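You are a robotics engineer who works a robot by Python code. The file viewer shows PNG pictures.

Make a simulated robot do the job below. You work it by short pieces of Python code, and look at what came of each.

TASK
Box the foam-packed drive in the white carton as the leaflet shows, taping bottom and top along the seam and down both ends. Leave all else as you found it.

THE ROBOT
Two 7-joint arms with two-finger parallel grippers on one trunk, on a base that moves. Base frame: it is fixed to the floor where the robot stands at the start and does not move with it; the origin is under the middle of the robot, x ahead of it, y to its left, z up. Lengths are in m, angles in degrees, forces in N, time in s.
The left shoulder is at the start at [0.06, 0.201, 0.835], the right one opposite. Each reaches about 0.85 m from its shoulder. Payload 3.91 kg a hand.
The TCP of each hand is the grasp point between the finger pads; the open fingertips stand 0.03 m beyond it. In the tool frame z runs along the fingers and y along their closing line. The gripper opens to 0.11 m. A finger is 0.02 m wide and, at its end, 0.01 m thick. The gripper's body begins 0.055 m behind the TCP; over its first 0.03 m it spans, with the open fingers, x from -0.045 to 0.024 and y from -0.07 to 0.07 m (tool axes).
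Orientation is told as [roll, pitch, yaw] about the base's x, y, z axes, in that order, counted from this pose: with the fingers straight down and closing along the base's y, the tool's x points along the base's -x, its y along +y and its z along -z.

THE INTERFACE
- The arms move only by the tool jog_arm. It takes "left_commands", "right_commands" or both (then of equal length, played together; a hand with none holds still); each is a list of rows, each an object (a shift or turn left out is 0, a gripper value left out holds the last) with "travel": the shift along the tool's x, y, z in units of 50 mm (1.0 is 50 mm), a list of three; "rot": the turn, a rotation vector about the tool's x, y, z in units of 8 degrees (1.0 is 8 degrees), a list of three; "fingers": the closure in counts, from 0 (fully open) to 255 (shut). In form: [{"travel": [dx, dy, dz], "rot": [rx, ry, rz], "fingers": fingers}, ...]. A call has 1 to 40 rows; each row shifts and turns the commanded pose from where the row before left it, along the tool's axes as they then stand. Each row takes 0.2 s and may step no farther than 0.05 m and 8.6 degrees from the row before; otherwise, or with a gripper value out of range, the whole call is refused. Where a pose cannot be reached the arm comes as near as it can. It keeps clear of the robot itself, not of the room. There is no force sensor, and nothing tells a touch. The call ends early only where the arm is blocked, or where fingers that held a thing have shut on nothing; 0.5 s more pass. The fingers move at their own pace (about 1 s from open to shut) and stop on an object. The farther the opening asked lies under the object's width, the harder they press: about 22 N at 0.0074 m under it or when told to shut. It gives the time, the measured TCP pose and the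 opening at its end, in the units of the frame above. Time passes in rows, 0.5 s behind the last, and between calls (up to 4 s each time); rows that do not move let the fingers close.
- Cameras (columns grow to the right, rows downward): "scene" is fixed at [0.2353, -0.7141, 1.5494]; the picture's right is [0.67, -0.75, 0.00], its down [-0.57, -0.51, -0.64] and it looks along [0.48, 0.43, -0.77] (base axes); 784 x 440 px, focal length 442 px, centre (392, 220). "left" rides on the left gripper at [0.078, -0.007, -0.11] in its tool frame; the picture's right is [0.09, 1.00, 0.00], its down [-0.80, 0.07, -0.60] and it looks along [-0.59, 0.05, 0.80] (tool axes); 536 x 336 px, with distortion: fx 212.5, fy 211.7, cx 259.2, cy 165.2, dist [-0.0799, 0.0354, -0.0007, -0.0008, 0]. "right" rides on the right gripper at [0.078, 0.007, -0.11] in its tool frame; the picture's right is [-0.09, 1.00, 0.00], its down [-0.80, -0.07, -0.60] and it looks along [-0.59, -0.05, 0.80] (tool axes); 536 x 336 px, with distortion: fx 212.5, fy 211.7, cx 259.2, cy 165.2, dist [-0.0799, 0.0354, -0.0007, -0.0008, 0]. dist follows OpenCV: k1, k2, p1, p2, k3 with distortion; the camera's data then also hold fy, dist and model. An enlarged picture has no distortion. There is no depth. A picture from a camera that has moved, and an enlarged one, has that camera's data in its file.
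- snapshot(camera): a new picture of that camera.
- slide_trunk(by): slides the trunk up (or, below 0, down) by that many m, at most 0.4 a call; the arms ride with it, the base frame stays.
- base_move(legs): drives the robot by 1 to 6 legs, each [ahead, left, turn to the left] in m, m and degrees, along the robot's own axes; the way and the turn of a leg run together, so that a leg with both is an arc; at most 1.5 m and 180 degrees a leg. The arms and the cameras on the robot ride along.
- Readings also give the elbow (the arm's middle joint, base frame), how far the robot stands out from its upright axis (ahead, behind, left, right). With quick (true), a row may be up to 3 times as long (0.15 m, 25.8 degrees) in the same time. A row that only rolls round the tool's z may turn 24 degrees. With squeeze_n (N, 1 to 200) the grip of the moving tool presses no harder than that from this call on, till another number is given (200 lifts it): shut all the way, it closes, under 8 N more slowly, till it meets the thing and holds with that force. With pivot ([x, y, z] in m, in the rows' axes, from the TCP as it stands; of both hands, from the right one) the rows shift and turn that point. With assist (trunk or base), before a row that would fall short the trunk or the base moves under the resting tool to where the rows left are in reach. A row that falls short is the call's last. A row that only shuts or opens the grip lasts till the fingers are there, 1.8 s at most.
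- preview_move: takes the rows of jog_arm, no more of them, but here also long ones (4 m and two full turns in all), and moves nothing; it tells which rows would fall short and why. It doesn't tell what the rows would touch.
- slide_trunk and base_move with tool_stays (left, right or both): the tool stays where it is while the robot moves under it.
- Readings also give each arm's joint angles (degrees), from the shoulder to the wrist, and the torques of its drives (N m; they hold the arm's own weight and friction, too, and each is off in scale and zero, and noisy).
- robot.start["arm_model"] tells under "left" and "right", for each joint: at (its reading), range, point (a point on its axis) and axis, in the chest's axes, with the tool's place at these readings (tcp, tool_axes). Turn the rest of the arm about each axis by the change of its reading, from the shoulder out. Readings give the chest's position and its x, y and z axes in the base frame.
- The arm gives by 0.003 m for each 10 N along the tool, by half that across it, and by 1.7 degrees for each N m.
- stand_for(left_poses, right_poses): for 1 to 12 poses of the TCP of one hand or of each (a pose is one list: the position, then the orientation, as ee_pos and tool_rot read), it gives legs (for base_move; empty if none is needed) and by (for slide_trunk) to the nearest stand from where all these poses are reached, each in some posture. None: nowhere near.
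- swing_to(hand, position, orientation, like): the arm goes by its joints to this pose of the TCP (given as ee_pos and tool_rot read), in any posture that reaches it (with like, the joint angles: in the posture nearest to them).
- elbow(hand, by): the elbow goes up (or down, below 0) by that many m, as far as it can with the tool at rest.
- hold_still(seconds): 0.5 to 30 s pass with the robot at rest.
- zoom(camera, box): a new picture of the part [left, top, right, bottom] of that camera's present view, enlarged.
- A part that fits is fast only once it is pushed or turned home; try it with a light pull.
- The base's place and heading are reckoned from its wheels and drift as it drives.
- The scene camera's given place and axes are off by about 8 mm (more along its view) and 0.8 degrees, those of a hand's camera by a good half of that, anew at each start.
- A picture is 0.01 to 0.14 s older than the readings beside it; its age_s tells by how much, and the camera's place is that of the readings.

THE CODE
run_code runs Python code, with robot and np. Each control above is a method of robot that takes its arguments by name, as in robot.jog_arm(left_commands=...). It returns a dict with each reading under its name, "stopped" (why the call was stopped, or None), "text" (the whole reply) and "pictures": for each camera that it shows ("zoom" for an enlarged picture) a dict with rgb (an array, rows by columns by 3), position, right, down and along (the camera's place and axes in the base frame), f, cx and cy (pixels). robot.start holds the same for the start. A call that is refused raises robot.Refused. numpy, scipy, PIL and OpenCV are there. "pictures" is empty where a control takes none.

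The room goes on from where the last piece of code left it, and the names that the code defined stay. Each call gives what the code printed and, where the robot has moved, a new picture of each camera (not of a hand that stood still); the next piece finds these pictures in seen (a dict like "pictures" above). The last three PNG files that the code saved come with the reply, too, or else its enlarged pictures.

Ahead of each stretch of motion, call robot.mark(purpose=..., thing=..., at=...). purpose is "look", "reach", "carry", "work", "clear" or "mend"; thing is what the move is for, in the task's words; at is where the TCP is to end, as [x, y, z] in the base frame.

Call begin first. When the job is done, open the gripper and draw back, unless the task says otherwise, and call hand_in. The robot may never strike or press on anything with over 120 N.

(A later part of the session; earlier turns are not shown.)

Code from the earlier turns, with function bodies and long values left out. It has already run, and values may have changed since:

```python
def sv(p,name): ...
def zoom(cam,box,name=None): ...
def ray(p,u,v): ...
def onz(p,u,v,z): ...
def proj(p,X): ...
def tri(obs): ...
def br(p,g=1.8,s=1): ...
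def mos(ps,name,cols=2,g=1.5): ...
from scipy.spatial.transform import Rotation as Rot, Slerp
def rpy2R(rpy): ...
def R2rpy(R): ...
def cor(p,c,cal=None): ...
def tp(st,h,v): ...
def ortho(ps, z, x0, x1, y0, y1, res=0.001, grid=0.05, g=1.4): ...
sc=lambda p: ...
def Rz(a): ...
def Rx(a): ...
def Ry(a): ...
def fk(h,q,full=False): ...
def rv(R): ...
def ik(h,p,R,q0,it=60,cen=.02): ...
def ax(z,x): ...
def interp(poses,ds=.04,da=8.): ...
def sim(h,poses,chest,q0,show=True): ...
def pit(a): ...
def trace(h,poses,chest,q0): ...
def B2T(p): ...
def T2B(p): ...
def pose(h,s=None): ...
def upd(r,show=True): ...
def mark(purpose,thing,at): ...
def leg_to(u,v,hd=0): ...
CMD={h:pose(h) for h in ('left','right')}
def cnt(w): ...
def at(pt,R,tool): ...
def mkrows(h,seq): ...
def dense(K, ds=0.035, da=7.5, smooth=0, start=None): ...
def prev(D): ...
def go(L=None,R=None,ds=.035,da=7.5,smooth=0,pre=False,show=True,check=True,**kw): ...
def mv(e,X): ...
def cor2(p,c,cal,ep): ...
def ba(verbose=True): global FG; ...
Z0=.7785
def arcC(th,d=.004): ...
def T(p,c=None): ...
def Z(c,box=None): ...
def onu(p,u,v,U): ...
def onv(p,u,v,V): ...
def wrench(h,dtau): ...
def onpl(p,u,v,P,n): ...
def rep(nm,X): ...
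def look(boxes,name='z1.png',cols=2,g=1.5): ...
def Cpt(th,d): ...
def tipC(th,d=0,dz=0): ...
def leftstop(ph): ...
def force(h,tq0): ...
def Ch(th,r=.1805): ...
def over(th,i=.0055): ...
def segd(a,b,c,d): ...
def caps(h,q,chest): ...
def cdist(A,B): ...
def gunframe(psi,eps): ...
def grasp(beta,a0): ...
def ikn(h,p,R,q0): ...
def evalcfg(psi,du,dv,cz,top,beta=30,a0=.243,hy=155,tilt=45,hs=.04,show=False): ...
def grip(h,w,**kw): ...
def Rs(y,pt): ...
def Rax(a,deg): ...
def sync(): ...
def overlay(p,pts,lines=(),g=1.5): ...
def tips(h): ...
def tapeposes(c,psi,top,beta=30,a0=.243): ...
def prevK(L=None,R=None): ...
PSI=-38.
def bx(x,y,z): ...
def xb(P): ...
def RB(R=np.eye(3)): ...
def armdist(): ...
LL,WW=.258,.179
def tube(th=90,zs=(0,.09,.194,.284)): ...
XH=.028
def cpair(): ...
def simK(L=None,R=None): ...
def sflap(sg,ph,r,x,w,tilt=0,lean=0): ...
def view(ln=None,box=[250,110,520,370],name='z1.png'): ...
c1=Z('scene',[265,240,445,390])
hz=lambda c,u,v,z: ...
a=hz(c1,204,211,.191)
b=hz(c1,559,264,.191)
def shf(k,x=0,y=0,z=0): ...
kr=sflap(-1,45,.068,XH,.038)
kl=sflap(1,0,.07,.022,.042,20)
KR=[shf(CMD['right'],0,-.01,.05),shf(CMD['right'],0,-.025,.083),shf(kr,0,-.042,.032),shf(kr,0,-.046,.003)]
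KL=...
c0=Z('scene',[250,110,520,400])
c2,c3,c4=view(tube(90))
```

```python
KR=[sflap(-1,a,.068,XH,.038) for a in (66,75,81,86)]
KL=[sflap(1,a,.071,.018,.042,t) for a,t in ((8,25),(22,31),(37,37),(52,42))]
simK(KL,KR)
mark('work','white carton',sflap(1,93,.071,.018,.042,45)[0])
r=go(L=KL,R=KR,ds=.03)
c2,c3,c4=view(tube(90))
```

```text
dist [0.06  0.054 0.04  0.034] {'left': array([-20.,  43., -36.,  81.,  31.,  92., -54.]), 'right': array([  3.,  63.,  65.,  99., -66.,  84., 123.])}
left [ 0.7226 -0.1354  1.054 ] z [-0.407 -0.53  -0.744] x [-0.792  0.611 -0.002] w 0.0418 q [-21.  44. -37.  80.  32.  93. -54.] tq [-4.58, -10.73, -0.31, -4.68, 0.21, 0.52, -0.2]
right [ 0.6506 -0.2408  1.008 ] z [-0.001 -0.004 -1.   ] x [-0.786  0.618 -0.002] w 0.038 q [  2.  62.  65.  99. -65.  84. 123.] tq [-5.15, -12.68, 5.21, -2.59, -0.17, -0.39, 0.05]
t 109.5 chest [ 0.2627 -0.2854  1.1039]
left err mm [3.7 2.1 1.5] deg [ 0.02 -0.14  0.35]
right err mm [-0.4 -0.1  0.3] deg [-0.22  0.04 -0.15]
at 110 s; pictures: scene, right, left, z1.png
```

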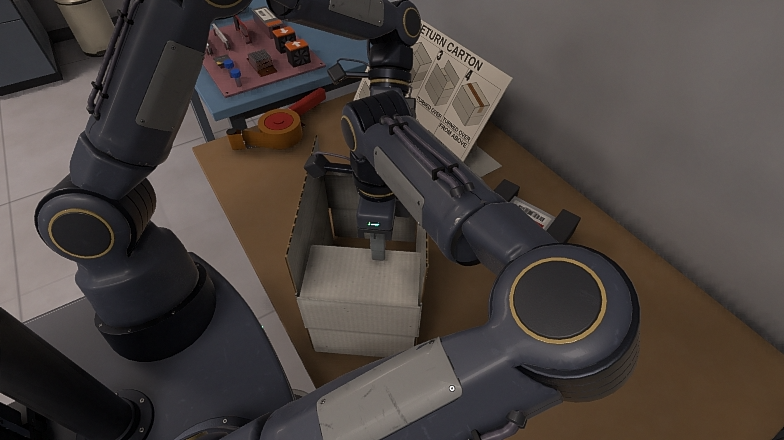

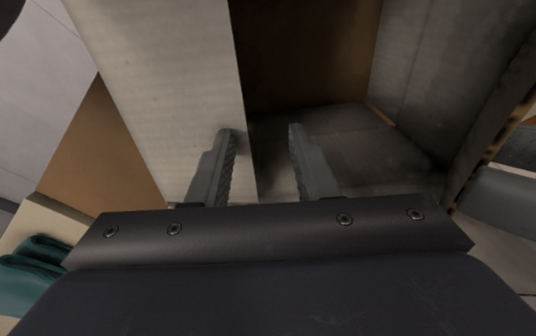

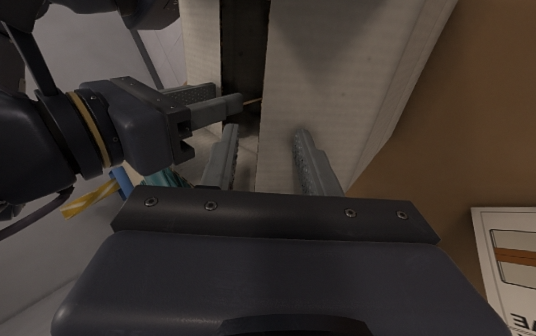

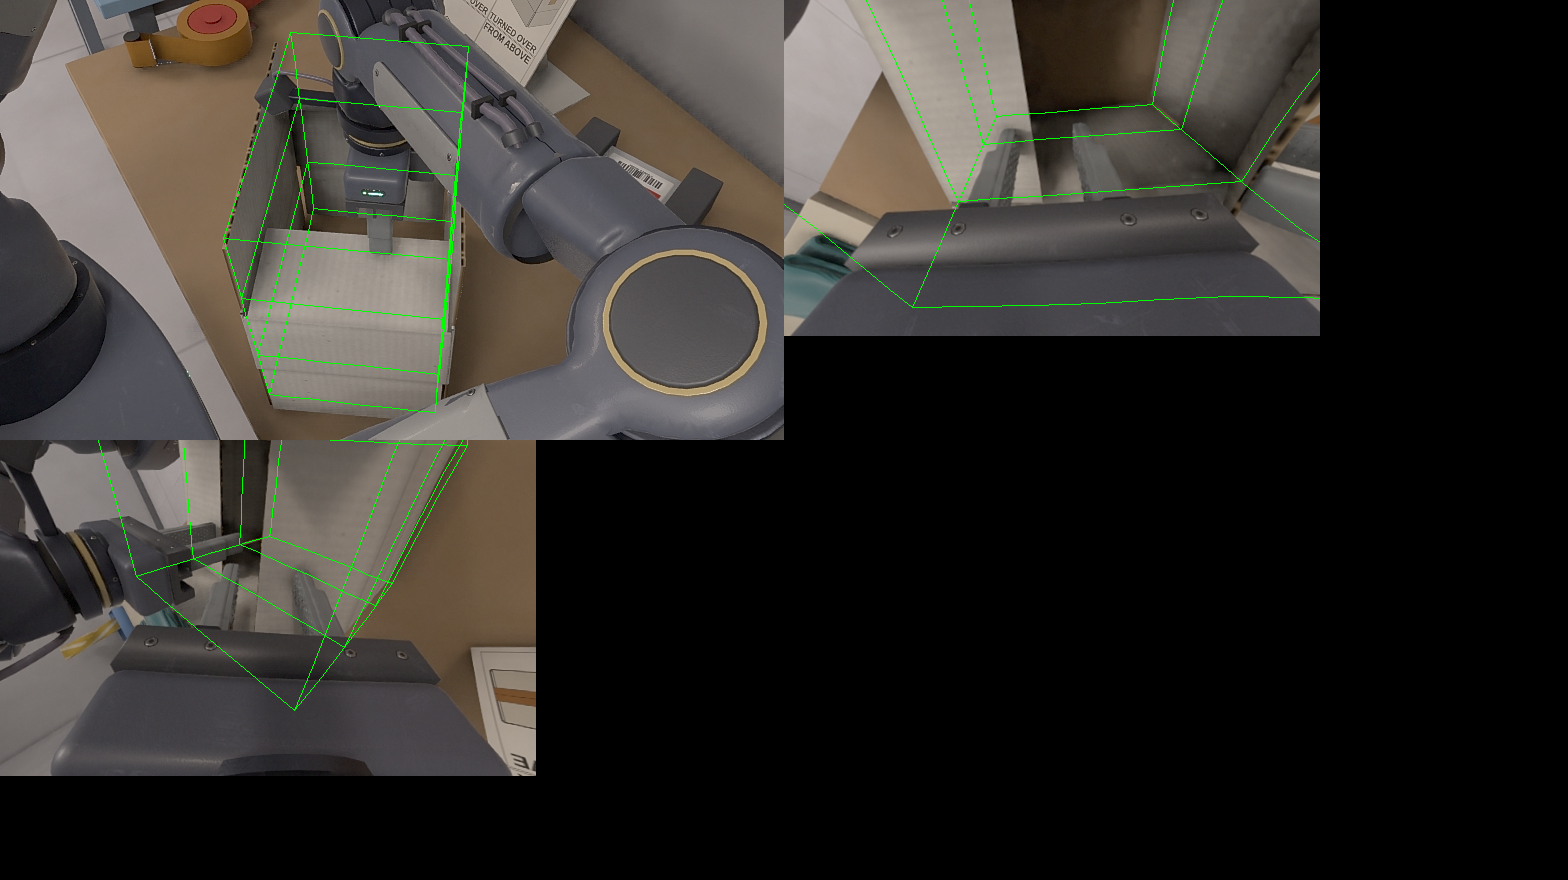

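```python
KR=[sflap(-1,a,.068,XH,.038) for a in (90,94,96,96)]
KL=[shf(sflap(1,a,rr,.018,.042,45),0,-.011) for a,rr in ((55,.061),(70,.059),(84,.057),(98,.056))]
simK(KL,KR)
r=go(L=KL,R=KR,ds=.03)
c2,c3,c4=view(tube(90),[275,150,455,370]);print(cpair())
```

```text
dist [0.033 0.034 0.03  0.025] {'left': array([-18.,  48., -35.,  84.,  35.,  89., -59.]), 'right': array([  2.,  63.,  64.,  99., -67.,  82., 123.])}
left [ 0.712  -0.1489  1.0072] z [-0.439 -0.561 -0.702] x [-0.786  0.618 -0.002] w 0.041 q [-18.  48. -34.  83.  34.  89. -58.] tq [-3.34, -12.41, -2.09, -6.01, -0.23, -0.23, -0.17]
right [ 0.6497 -0.2393  0.9966] z [ 0.  0. -1.] x [-0.786  0.618  0.   ] w 0.0374 q [  3.  64.  64. 100. -67.  83. 124.] tq [-4.57, -12.0, 4.6, -2.42, 0.06, 0.29, -0.04]
t 110.7 chest [ 0.262  -0.2858  1.1064]
left err mm [ 0.6 -1.9  0.1] deg [-0.38  0.17 -0.15]
right err mm [-1.5  1.1 -0.1] deg [ 0.    0.   -0.15]
[(np.float64(0.026), 3, 3), (np.float64(0.047), 5, 3), (np.float64(0.052), 2, 3)]
at 111 s; pictures: scene, right, left, z1.png
```

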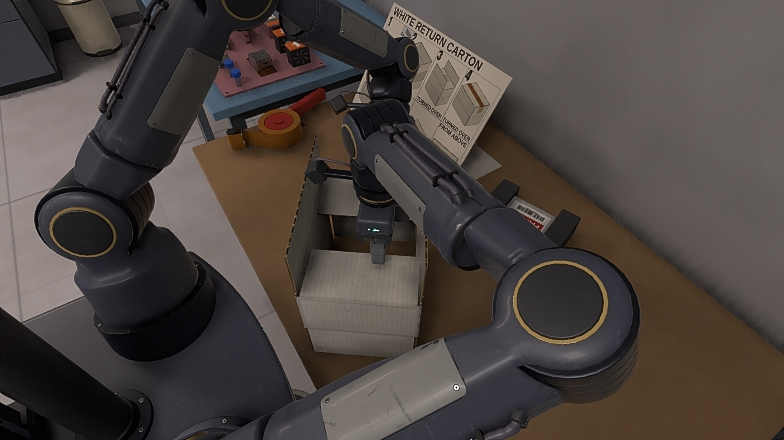

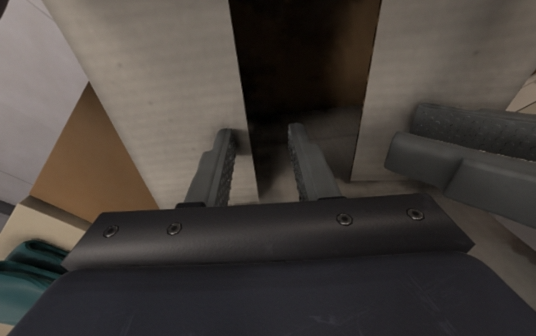

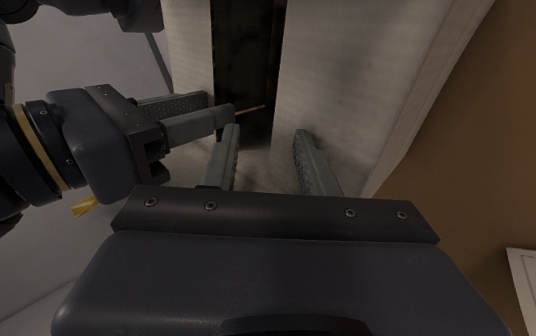

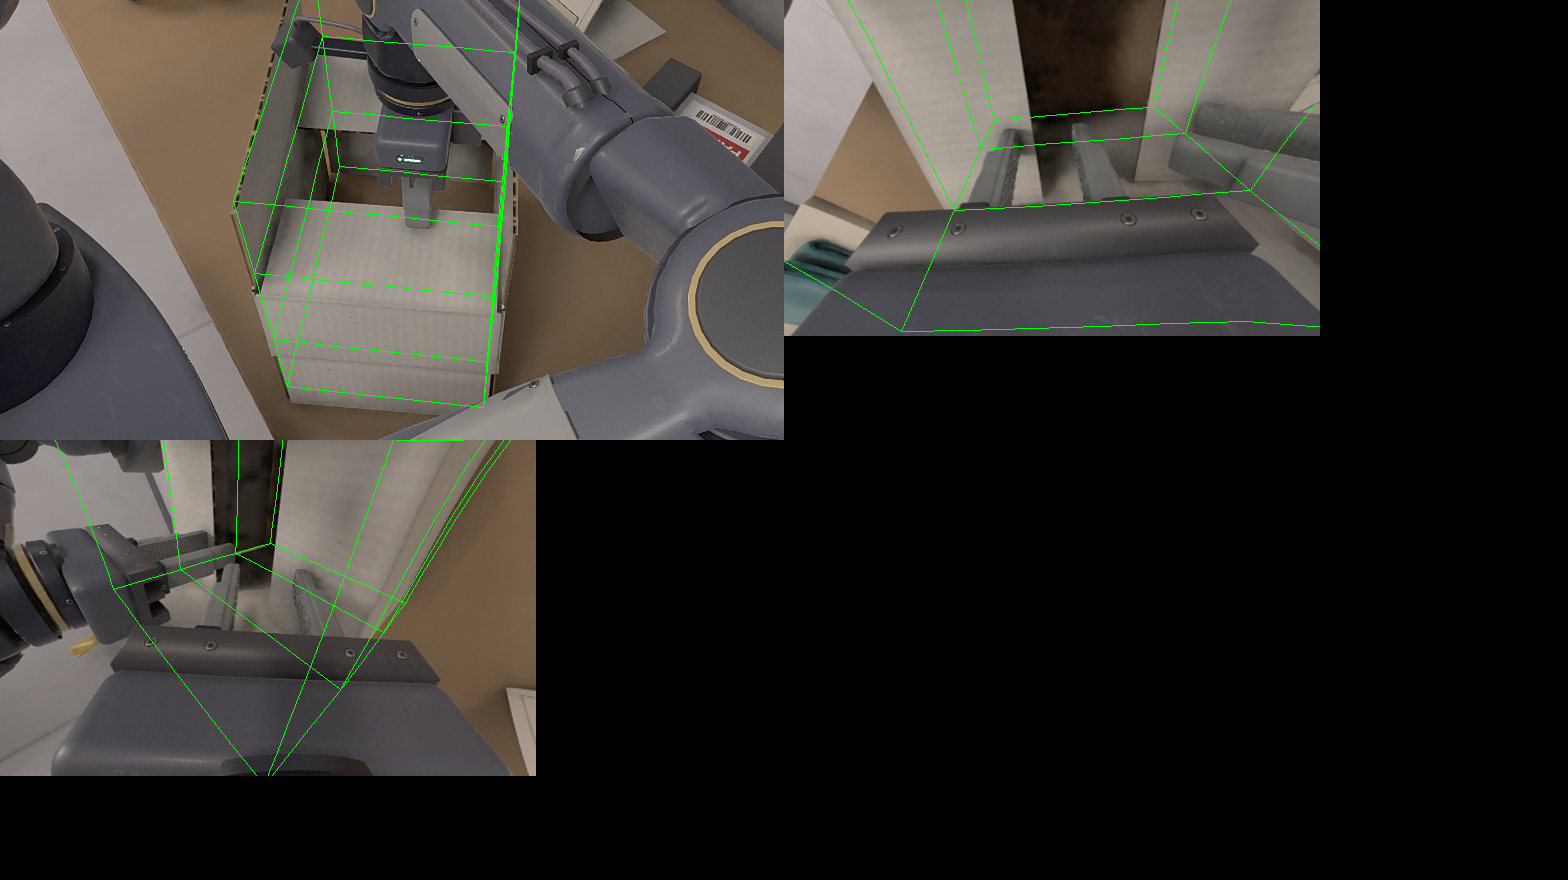

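```python
print(hz(c3,229,0,.184),hz(c3,258,200,.184),hz(c3,381,0,.181),hz(c3,352,181,.181))
KL=[shf(sflap(1,98,rr,.018,w,45),0,-.011)+(.004,) for rr,w in ((.054,.042),(.048,.036),(.042,.022),(.036,.008),(.031,.004))]
r=go(L=KL,ds=.03)
c2,c3,c4=view(None,[275,150,455,370]);print(cpair())
```

```text
[-0.0541 -0.0517  0.184 ] [ 0.0925 -0.0504  0.184 ] [-0.0475  0.0288  0.181 ] [0.0802 0.0334 0.181 ]
left [ 0.7347 -0.1205  0.9968] z [-0.443 -0.562 -0.698] x [-0.784  0.62  -0.002] w 0.0027 q [-14.  52. -35.  76.  34.  93. -61.] tq [-3.06, -13.25, -2.13, -6.81, -0.23, -0.89, -0.16]
right [ 0.6512 -0.2403  0.9957] z [ 0.002  0.    -1.   ] x [-0.786  0.618 -0.002] w 0.0373 q [  3.  64.  64. 100. -67.  83. 124.] tq [-5.33, -11.99, 4.34, -1.62, 0.45, 0.46, 0.04]
t 112.1 chest [ 0.2641 -0.2857  1.105 ]
left err mm [-0.3 -3.7 -0.4] deg [-0.61  0.35 -0.35]
[(np.float64(0.06), 3, 3), (np.float64(0.08), 5, 3), (np.float64(0.089), 2, 3)]
at 112 s; pictures: scene, left, z1.png
```

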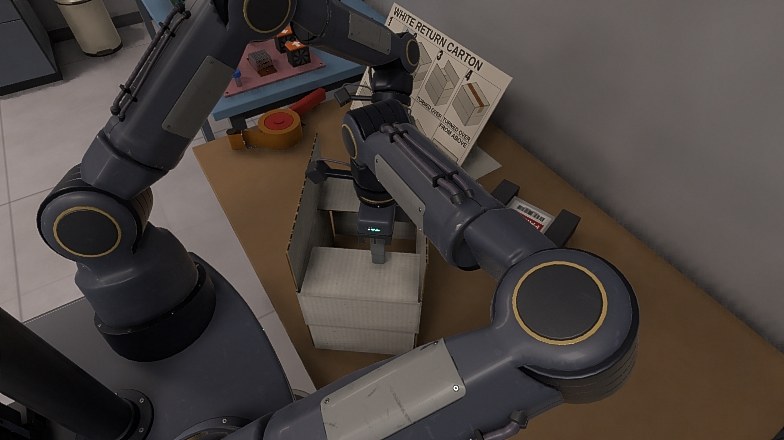

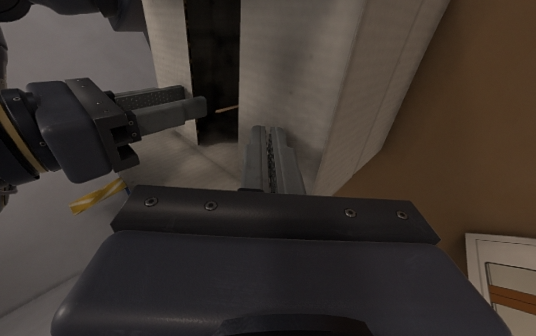

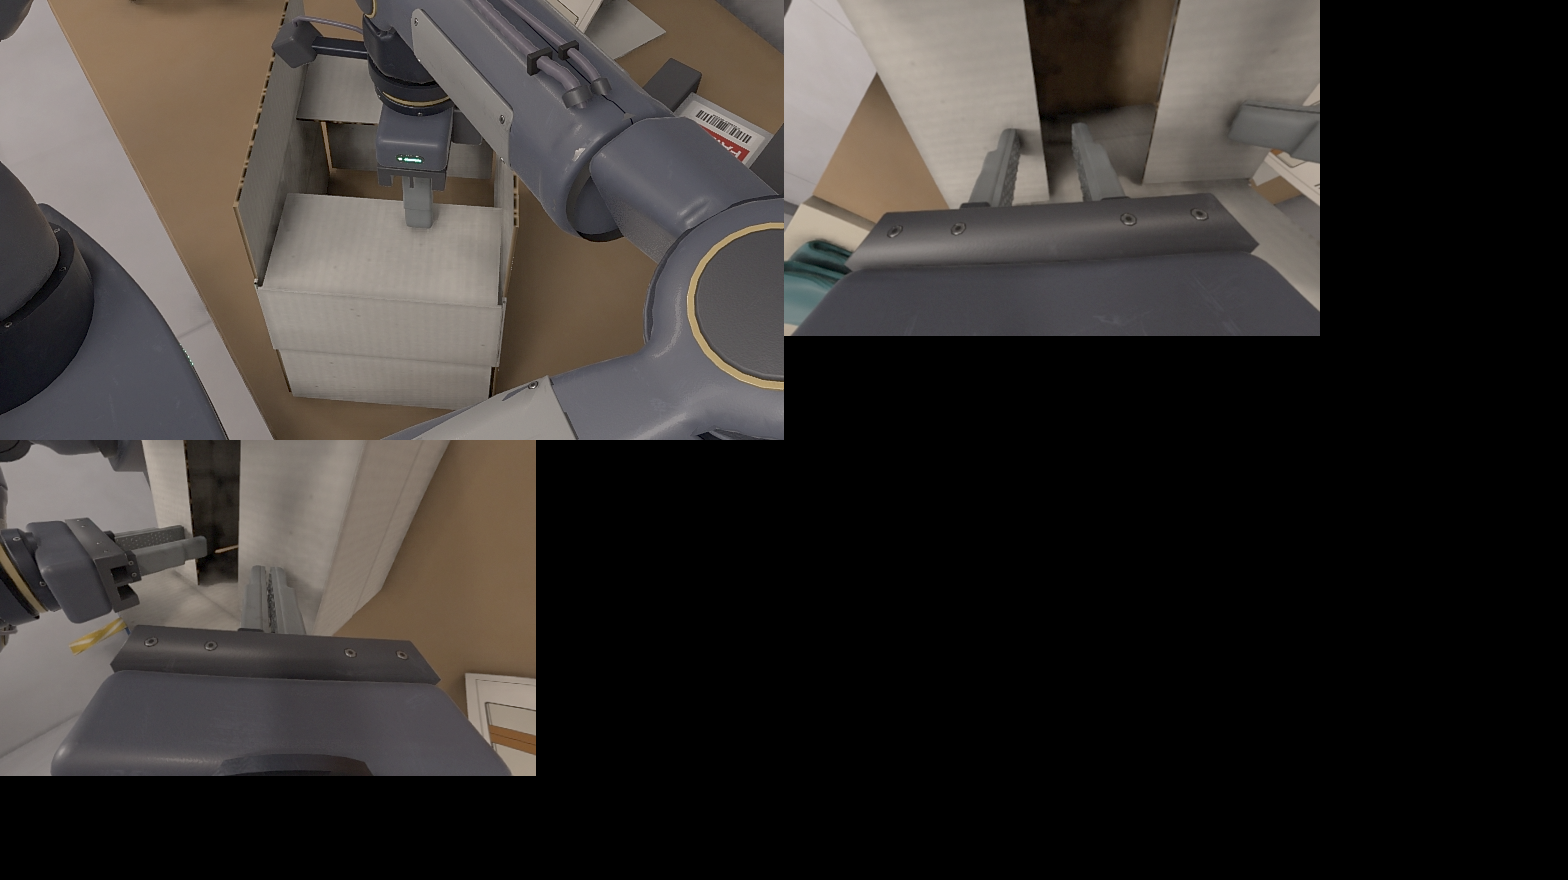

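```python
X,e=tri([(c3,360,183),(c4,238,143)]);print(xb(X),e);X2,e=tri([(c3,265,200),(c4,198,145)]);print(xb(X2),e)
assert xb(X)[2]<.188
KR=[sflap(-1,a,.068,XH,w)+(g,) for a,w,g in ((93,.038,.05),(91,.039,.062),(91,.048,.074),(91,.06,.086),(91,.072,.098),(91,.084,.11),(91,.096,.11),(91,.108,.11),(91,.11,.11),(95,.11,.11))]
mark('work','white carton',KR[-1][0])
r=go(R=KR,ds=.03,squeeze_n=200)
c2,c3,c4=view(None,[275,150,455,370]);print(cpair())
```

```text
[0.0591 0.0319 0.191 ] [0.011430163509110093, 0.011430163509110126]
[ 0.0888 -0.0434  0.1879] [0.0006036507885323017, 0.0006036507885323782]
Traceback (most recent call last):
  File "code75", line 2, in <module>
    assert xb(X)[2]<.188
           ^^^^^^^^^^^^^
AssertionError
at 112 s; pictures: none, as the robot has not moved
```

```python
def edge(pa,a,b,pb,c):
    o,d1=ray(pa,*a);o,d2=ray(pa,*b);return xb(onpl(pb,*c,o,np.cross(d1,d2)))
e1=edge(c3,(394,0),(360,183),c4,(240,50));e2=edge(c3,(394,0),(360,183),c4,(238,135));print(e1,e2)
if e2[2]<.188:
    KR=[sflap(-1,a,.068,XH,w)+(g,) for a,w,g in ((93,.038,.05),(91,.039,.062),(91,.048,.074),(91,.06,.086),(91,.072,.098),(91,.084,.11),(91,.096,.11),(91,.108,.11),(91,.11,.11),(95,.11,.11))]
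    mark('work','white carton',KR[-1][0])
    r=go(R=KR,ds=.03,squeeze_n=200)
    c2,c3,c4=view(None,[275,150,455,370]);print(cpair())
```

```text
[-0.0369  0.034   0.1863] [0.038  0.0365 0.1874]
left [ 0.7362 -0.1169  0.9971] z [-0.435 -0.56  -0.705] x [-0.786  0.618 -0.005] w 0.0031 q [-14.  52. -35.  76.  34.  93. -60.] tq [-5.24, -13.25, -1.08, -5.47, 0.02, -0.01, -0.11]
right [ 0.6717 -0.2134  0.9982] z [-0.007 -0.006 -1.   ] x [-0.786  0.618  0.002] w 0.1102 q [ -2.  67.  63.  91. -67.  85. 121.] tq [-5.27, -13.15, 5.35, -2.84, -0.36, -0.22, 0.02]
t 114.4 chest [ 0.2632 -0.285   1.1038]
right err mm [-1.7 -1.4  0.4] deg [-0.33  0.39 -0.15]
[(np.float64(0.026), 3, 3), (np.float64(0.055), 2, 3), (np.float64(0.055), 3, 2)]
at 114 s; pictures: scene, right, z1.png
```

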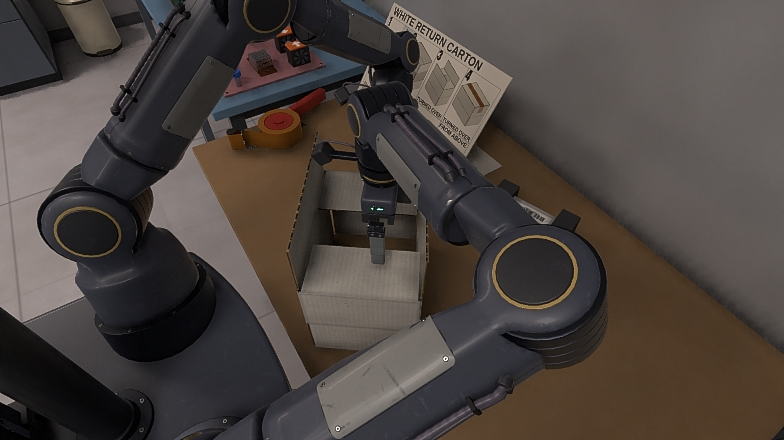

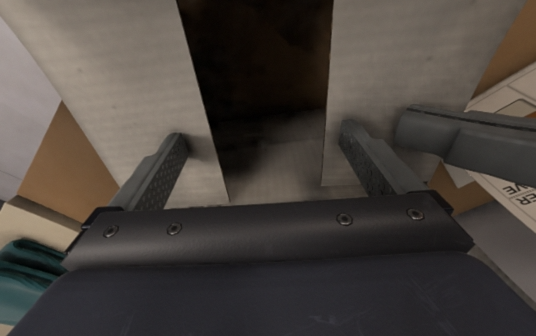

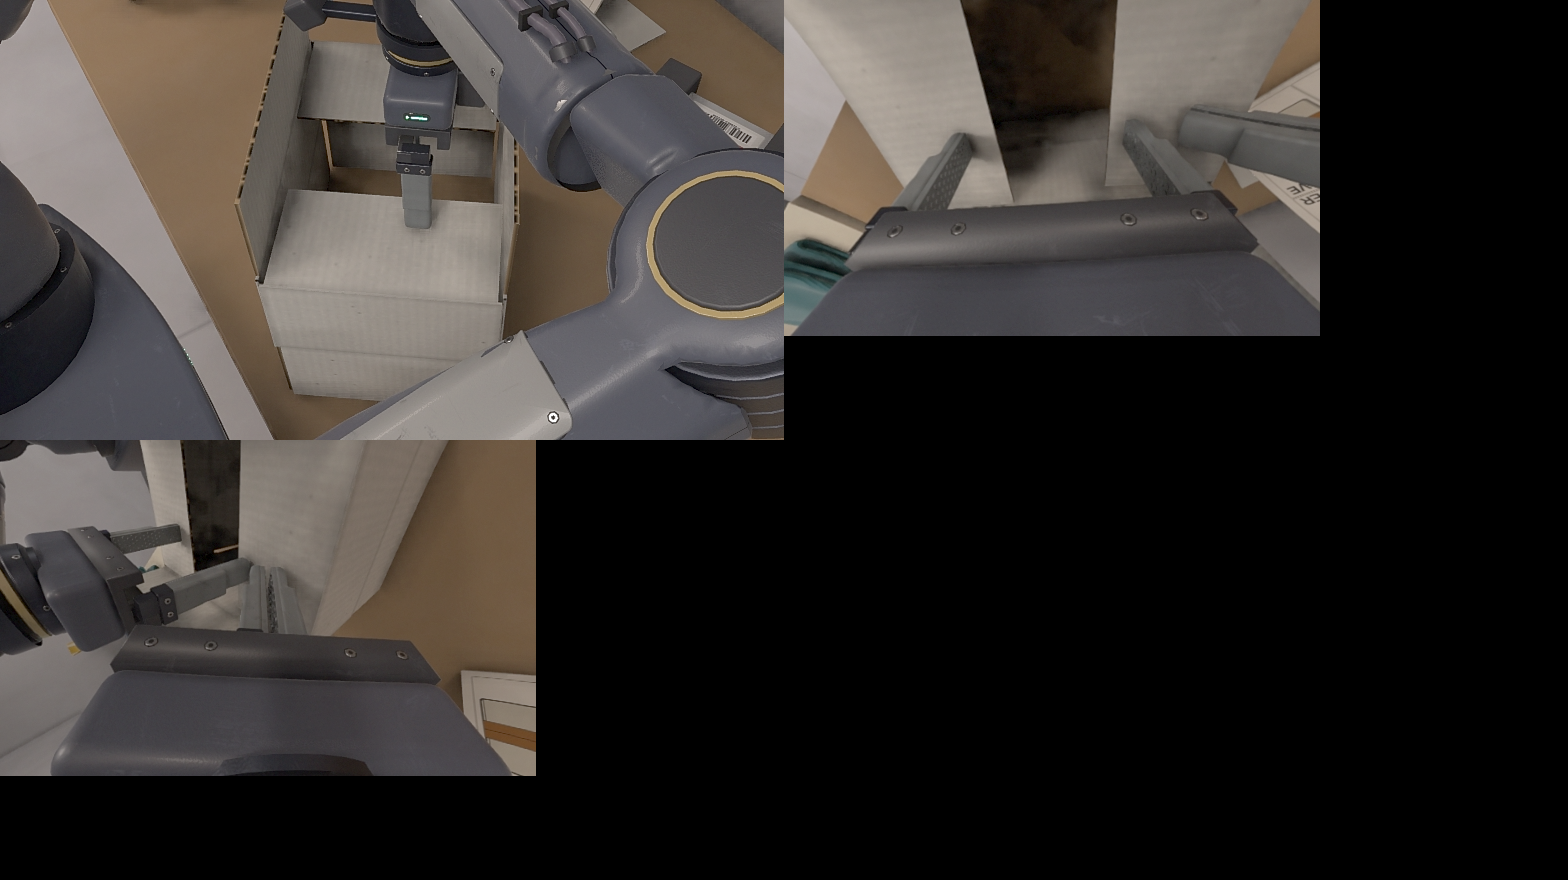

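```python
ZL=.194;LC=[.0095,.009,.0305]
def lflap(sg,ph,r,y,R,tool,dx=0):
    t=np.radians(ph);return at(bx(dx+sg*(WW/2-r*np.sin(t)+.003*np.cos(t)),y,ZL+r*np.cos(t)+.003*np.sin(t)),R,tool)
RN=Rz(PSI-30)@pit(35)
print(hz(c2,239,200,.284),hz(c2,516,222,.284),hz(c2,283,15,.284))
p,R=CMD['left']
KL=[(p-.06*R[:,2],R,.002),at(bx(-.02,.17,.29),Rz(PSI-70)@pit(42)@Rz(50),LC),at(bx(-.115,.13,.295),RN,LC),shf(lflap(-1,0,.078,.055,RN,LC),-.02)]
print([np.degrees(np.linalg.norm(rv(a[1].T@b[1]))).round() for a,b in zip(KL[:-1],KL[1:])],np.degrees(np.linalg.norm(rv(R.T@RN))))
Rm=R@Rot.from_rotvec(.35*rv(R.T@RN)).as_matrix();KL[1]=at(bx(-.02,.17,.29),Rm,LC)
K2=[lflap(-1,a,.078,.055,RN,LC) for a in (0,12,25,38,50,63,76,88)]
simK(KL+K2);go(L=KL+K2,pre=True)
mark('reach','white carton',KL[-1][0]);r=go(L=KL,smooth=1,show=False)
mark('work','white carton',K2[-1][0]);r=go(L=K2[:5],ds=.02)
c2,c3,c4=view(tube(90),[235,120,475,370]);print(cpair())
```

```text
[-0.0861 -0.1274  0.284 ] [ 0.0985 -0.124   0.284 ] [-0.0985  0.0561  0.284 ]
[np.float64(127.0), np.float64(81.0), np.float64(0.0)] 66.28740914850816
dist [0.053 0.063 0.071 0.09  0.092 0.099 0.111 0.112 0.083 0.061 0.048 0.04  0.038 0.04  0.034 0.034 0.042 0.045] {'left': array([  -3.,   24.,  -27.,  125.,   68.,   52., -146.]), 'right': array([ -2.,  67.,  63.,  91., -67.,  85., 121.])}
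23 rows / 1 : every row is in reach
left err mm [ 2.4 -0.4 -3.1] deg [0.09 0.04 0.35]
left [ 0.6481 -0.1113  1.0489] z [ 0.307 -0.76  -0.572] x [-0.217  0.53  -0.82 ] w 0.0 q [  -4.   13.  -26.  125.   57.   53. -134.] tq [-2.72, -4.78, 1.52, -3.4, 0.36, 0.22, -0.18]
right [ 0.6731 -0.2134  1.0001] z [ 0.002 -0.006 -1.   ] x [-0.789  0.615 -0.005] w 0.1096 q [ -2.  67.  63.  91. -68.  85. 121.] tq [-6.33, -11.78, 5.31, -1.57, 0.55, -0.48, -0.07]
t 119.2 chest [ 0.2624 -0.285   1.1056]
left err mm [-0.1  1.1 -1.3] deg [-0.14  0.07  0.09]
[(np.float64(0.035), 5, 3), (np.float64(0.042), 5, 2), (np.float64(0.045), 5, 4)]
at 119 s; pictures: scene, left, z1.png
```

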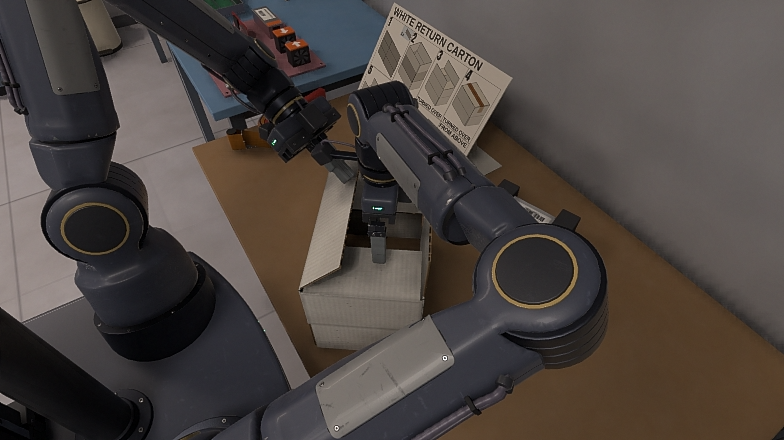

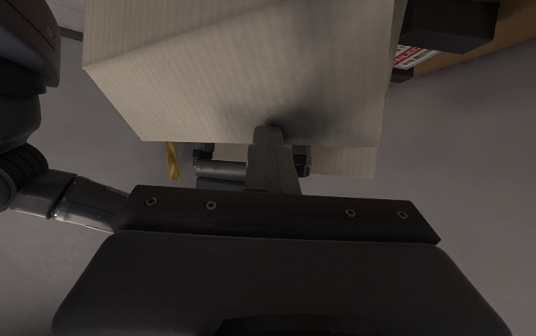

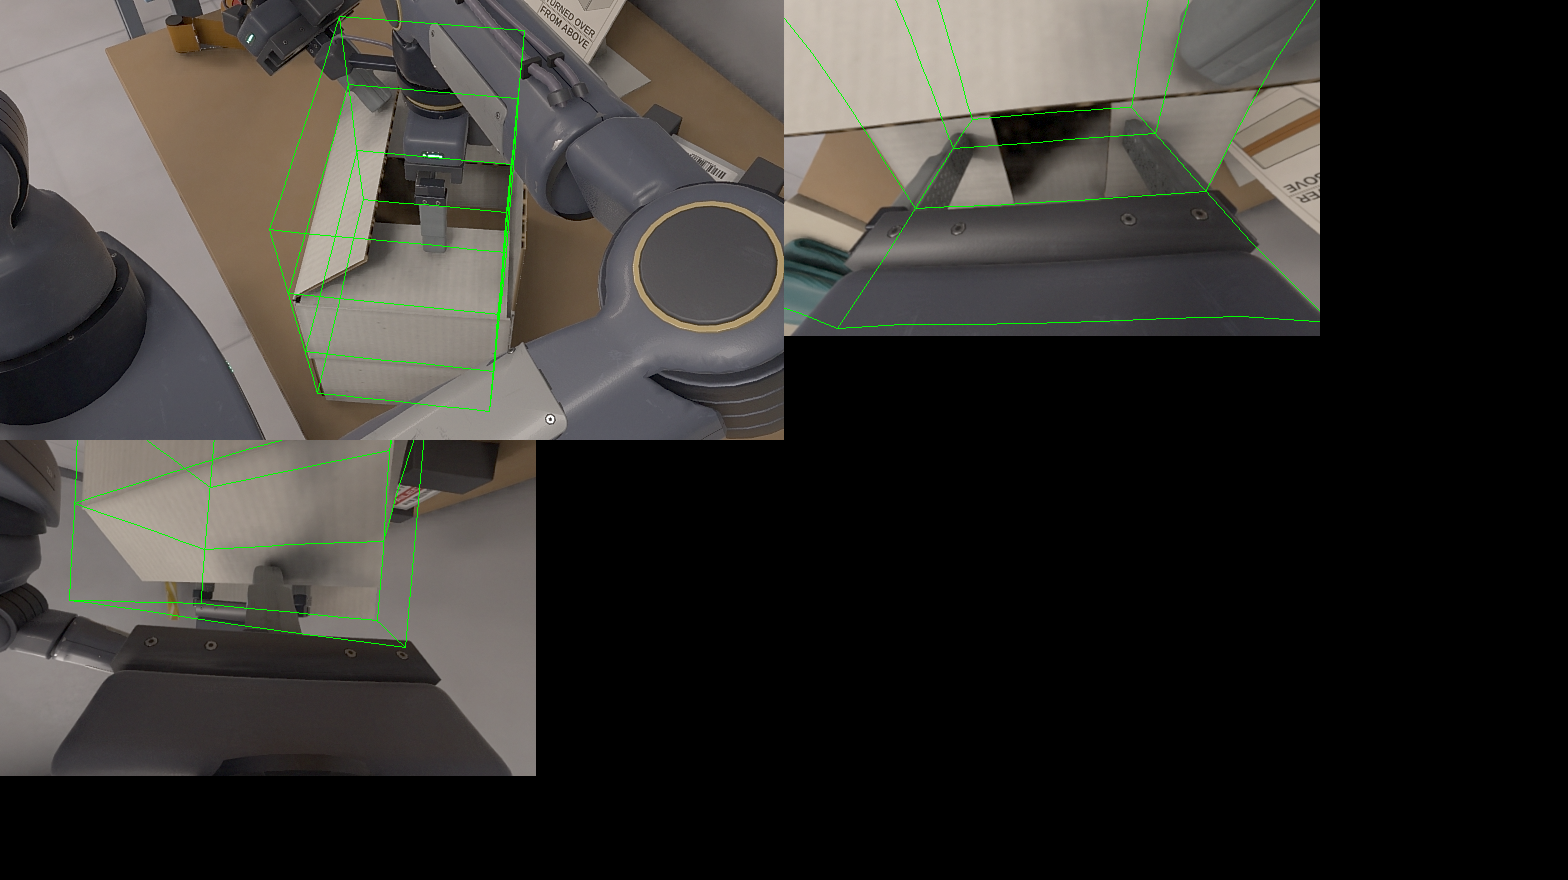

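```python
r=go(L=[lflap(-1,a,.074,.055,RN,LC,.004) for a in (60,72,83,91)],ds=.02,show=False)
def RH(hy,tl=45): return Rz(PSI+hy)@pit(tl)@Rz(180)
WH=.09;FP=[-.0095,WH/2+.004,.0305];FM=[-.0095,-WH/2-.004,.0305]
for hy,tl in ((176,45),(176,55),(176,35)):
    KR=[shf(CMD['right'],0,0,.06)+(WH,),at(bx(.07,.06,.305),RH(178,75),FP),at(bx(.125,.09,.3),RH(hy,tl),FP),shf(lflap(1,0,.076,.095,RH(hy,tl),FP,.005),.03)]
    K2=[lflap(1,a,.074,.095,RH(hy,tl),FP,.005) for a in (0,12,25,38,50,63,76,88)]+[lflap(1,90,.074,.095,RH(160,tl),FP,.005)]
    simK(R=KR+K2);go(R=KR+K2,pre=True)
c2,c3,c4=view(tube(90),[235,120,475,370])
```

```text
left err mm [-0.1 -1.  -1.1] deg [-0.23  0.03  0.09]
dist [ 0.041  0.054  0.078  0.107  0.116  0.128  0.143  0.129  0.102  0.089  0.073  0.057  0.041  0.025  0.011  0.004 -0.003 -0.01 ] {'left': array([  -2.,   25.,  -25.,  125.,   68.,   52., -147.]), 'right': array([ 13.,  81.,  73.,  81., -47.,  69., 118.])}
22 rows / 1 : every row is in reach
dist [ 0.041  0.054  0.078  0.107  0.121  0.141  0.127  0.1    0.087  0.071  0.055  0.04   0.023  0.009  0.002 -0.005 -0.012] {'left': array([  -2.,   25.,  -25.,  125.,   68.,   52., -147.]), 'right': array([  8.,  77.,  70.,  81., -52.,  71., 123.])}
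20 rows / 1 : every row is in reach
dist [ 0.041  0.054  0.078  0.107  0.114  0.122  0.133  0.145  0.131  0.104  0.091  0.075  0.059  0.043  0.027  0.013  0.006 -0.001 -0.007] {'left': array([  -2.,   25.,  -25.,  125.,   68.,   52., -147.]), 'right': array([ 17.,  86.,  75.,  80., -43.,  68., 112.])}
23 rows / 1 : every row is in reach
at 120 s; pictures: scene, left, z1.png
```

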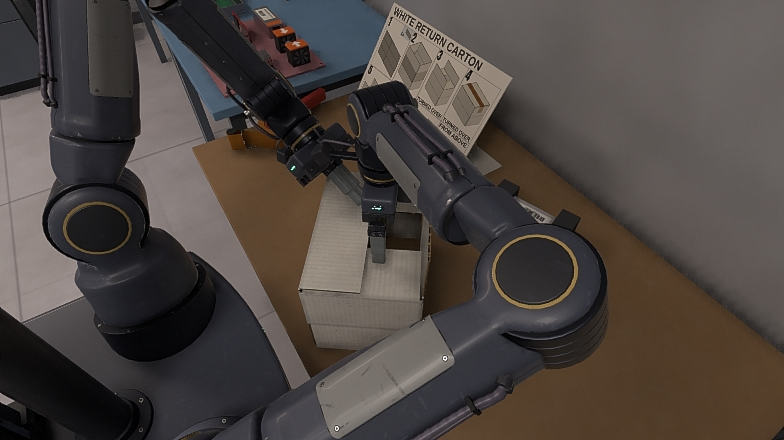

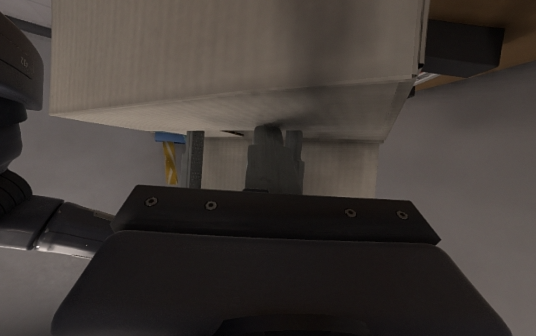

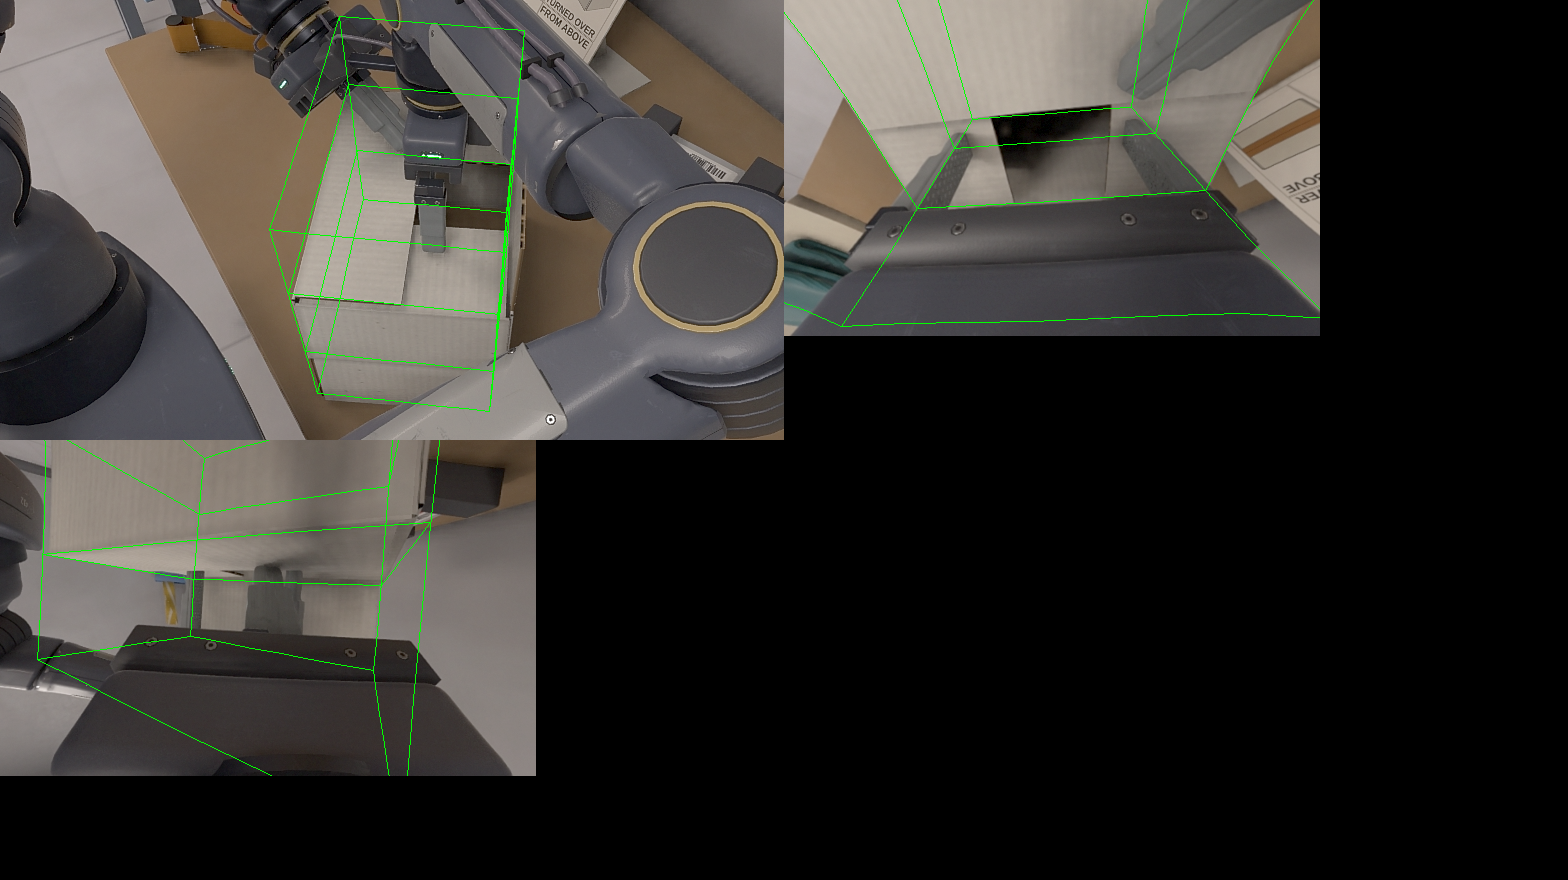

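```python
hy,tl=178,40
KR=[shf(CMD['right'],0,0,.07),at(bx(.065,.06,.308),RH(179,75),FP)+(WH,),at(bx(.128,.09,.304),RH(hy,tl+8),FP),shf(lflap(1,0,.076,.095,RH(hy,tl),FP,.005),.032)]
KL=[shf(CMD['left'],0,0,-.003),None,None,None]
K2=[lflap(1,a,.075,.095,RH(hy,tl),FP,.005) for a in (0,12,25,38,50)]
mark('reach','white carton',KR[-1][0]);r=go(L=KL,R=KR,smooth=1,show=False);c0=Z('scene',[235,120,475,370])
mark('work','white carton',lflap(1,90,.075,.095,RH(hy,tl),FP)[0]);r=go(R=K2,ds=.02)
c2,c3,c4=view(tube(90),[235,120,475,370]);br(c0).save('z2.png')
```

```text
left err mm [1.9 0.3 2.1] deg [-0.3  -0.06  0.07]
right err mm [-1.   1.4 -1.1] deg [-0.29  0.25  0.21]
left [ 0.6637 -0.1242  0.9965] z [ 0.306 -0.762 -0.571] x [-0.217  0.528 -0.821] w 0.0 q [  -1.   25.  -25.  124.   68.   52. -147.] tq [-2.82, -5.99, 0.21, -2.86, -0.13, -0.29, -0.18]
right [ 0.7243 -0.1873  1.0512] z [-0.597  0.484 -0.64 ] x [-0.485  0.418  0.768] w 0.0897 q [  6.  83.  78.  59. -39.  95.  99.] tq [-6.11, -13.88, 3.75, 0.1, -0.08, -0.34, -0.2]
t 124.9 chest [ 0.2636 -0.2846  1.1061]
right err mm [-1.7  0.4  1.3] deg [-0.51  0.69  0.25]
at 125 s; pictures: scene, right, z1.png, z2.png
```

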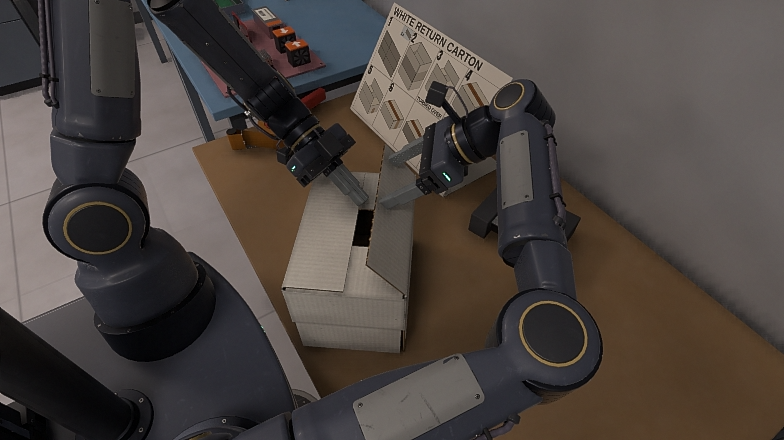

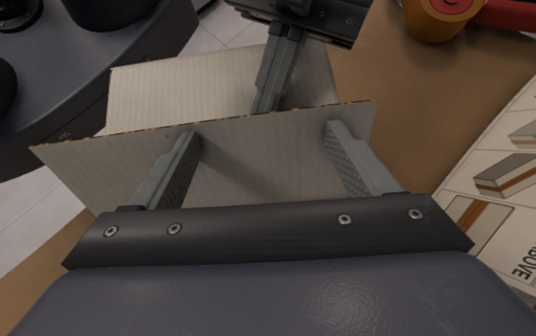

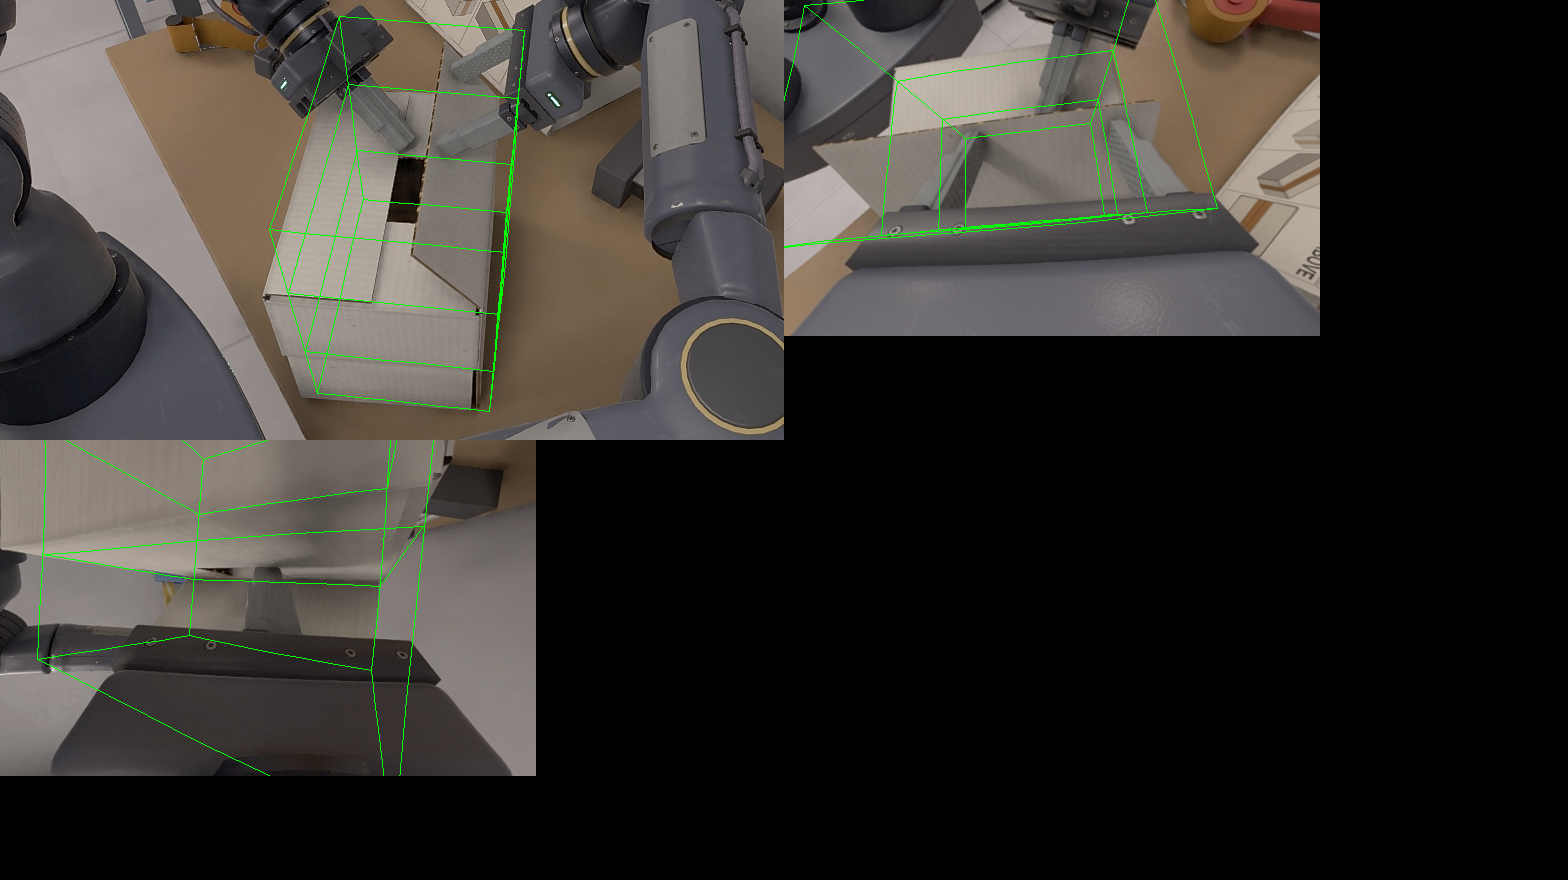

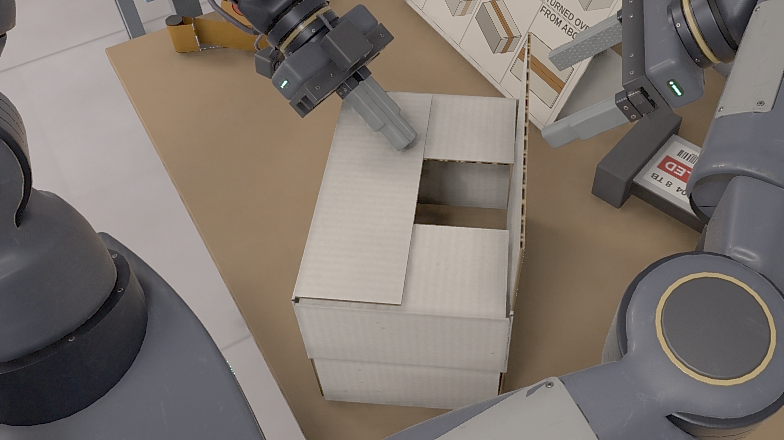

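```python
r=go(R=[shf(CMD['right'],0.002,0,-.026)],ds=.008)
c2,c3,c4=view(tube(90),[255,140,455,360])
print(hz(c2,0,0,.2))
```

```text
left [ 0.664  -0.1244  0.9965] z [ 0.309 -0.762 -0.569] x [-0.217  0.526 -0.822] w 0.0 q [  -1.   25.  -25.  124.   68.   52. -147.] tq [-2.67, -5.92, 0.27, -2.76, -0.19, -0.3, -0.28]
right [ 0.7261 -0.1886  1.028 ] z [-0.597  0.485 -0.639] x [-0.481  0.42   0.769] w 0.0896 q [  7.  84.  76.  60. -40.  93.  97.] tq [-5.08, -12.96, 2.44, 0.0, -0.95, -0.21, -0.33]
t 126.1 chest [ 0.2635 -0.2846  1.1061]
right err mm [-1.4  0.4  4.1] deg [-0.58  0.89  0.08]
[-0.4341  0.1621  0.2   ]
at 126 s; pictures: scene, right, z1.png
```

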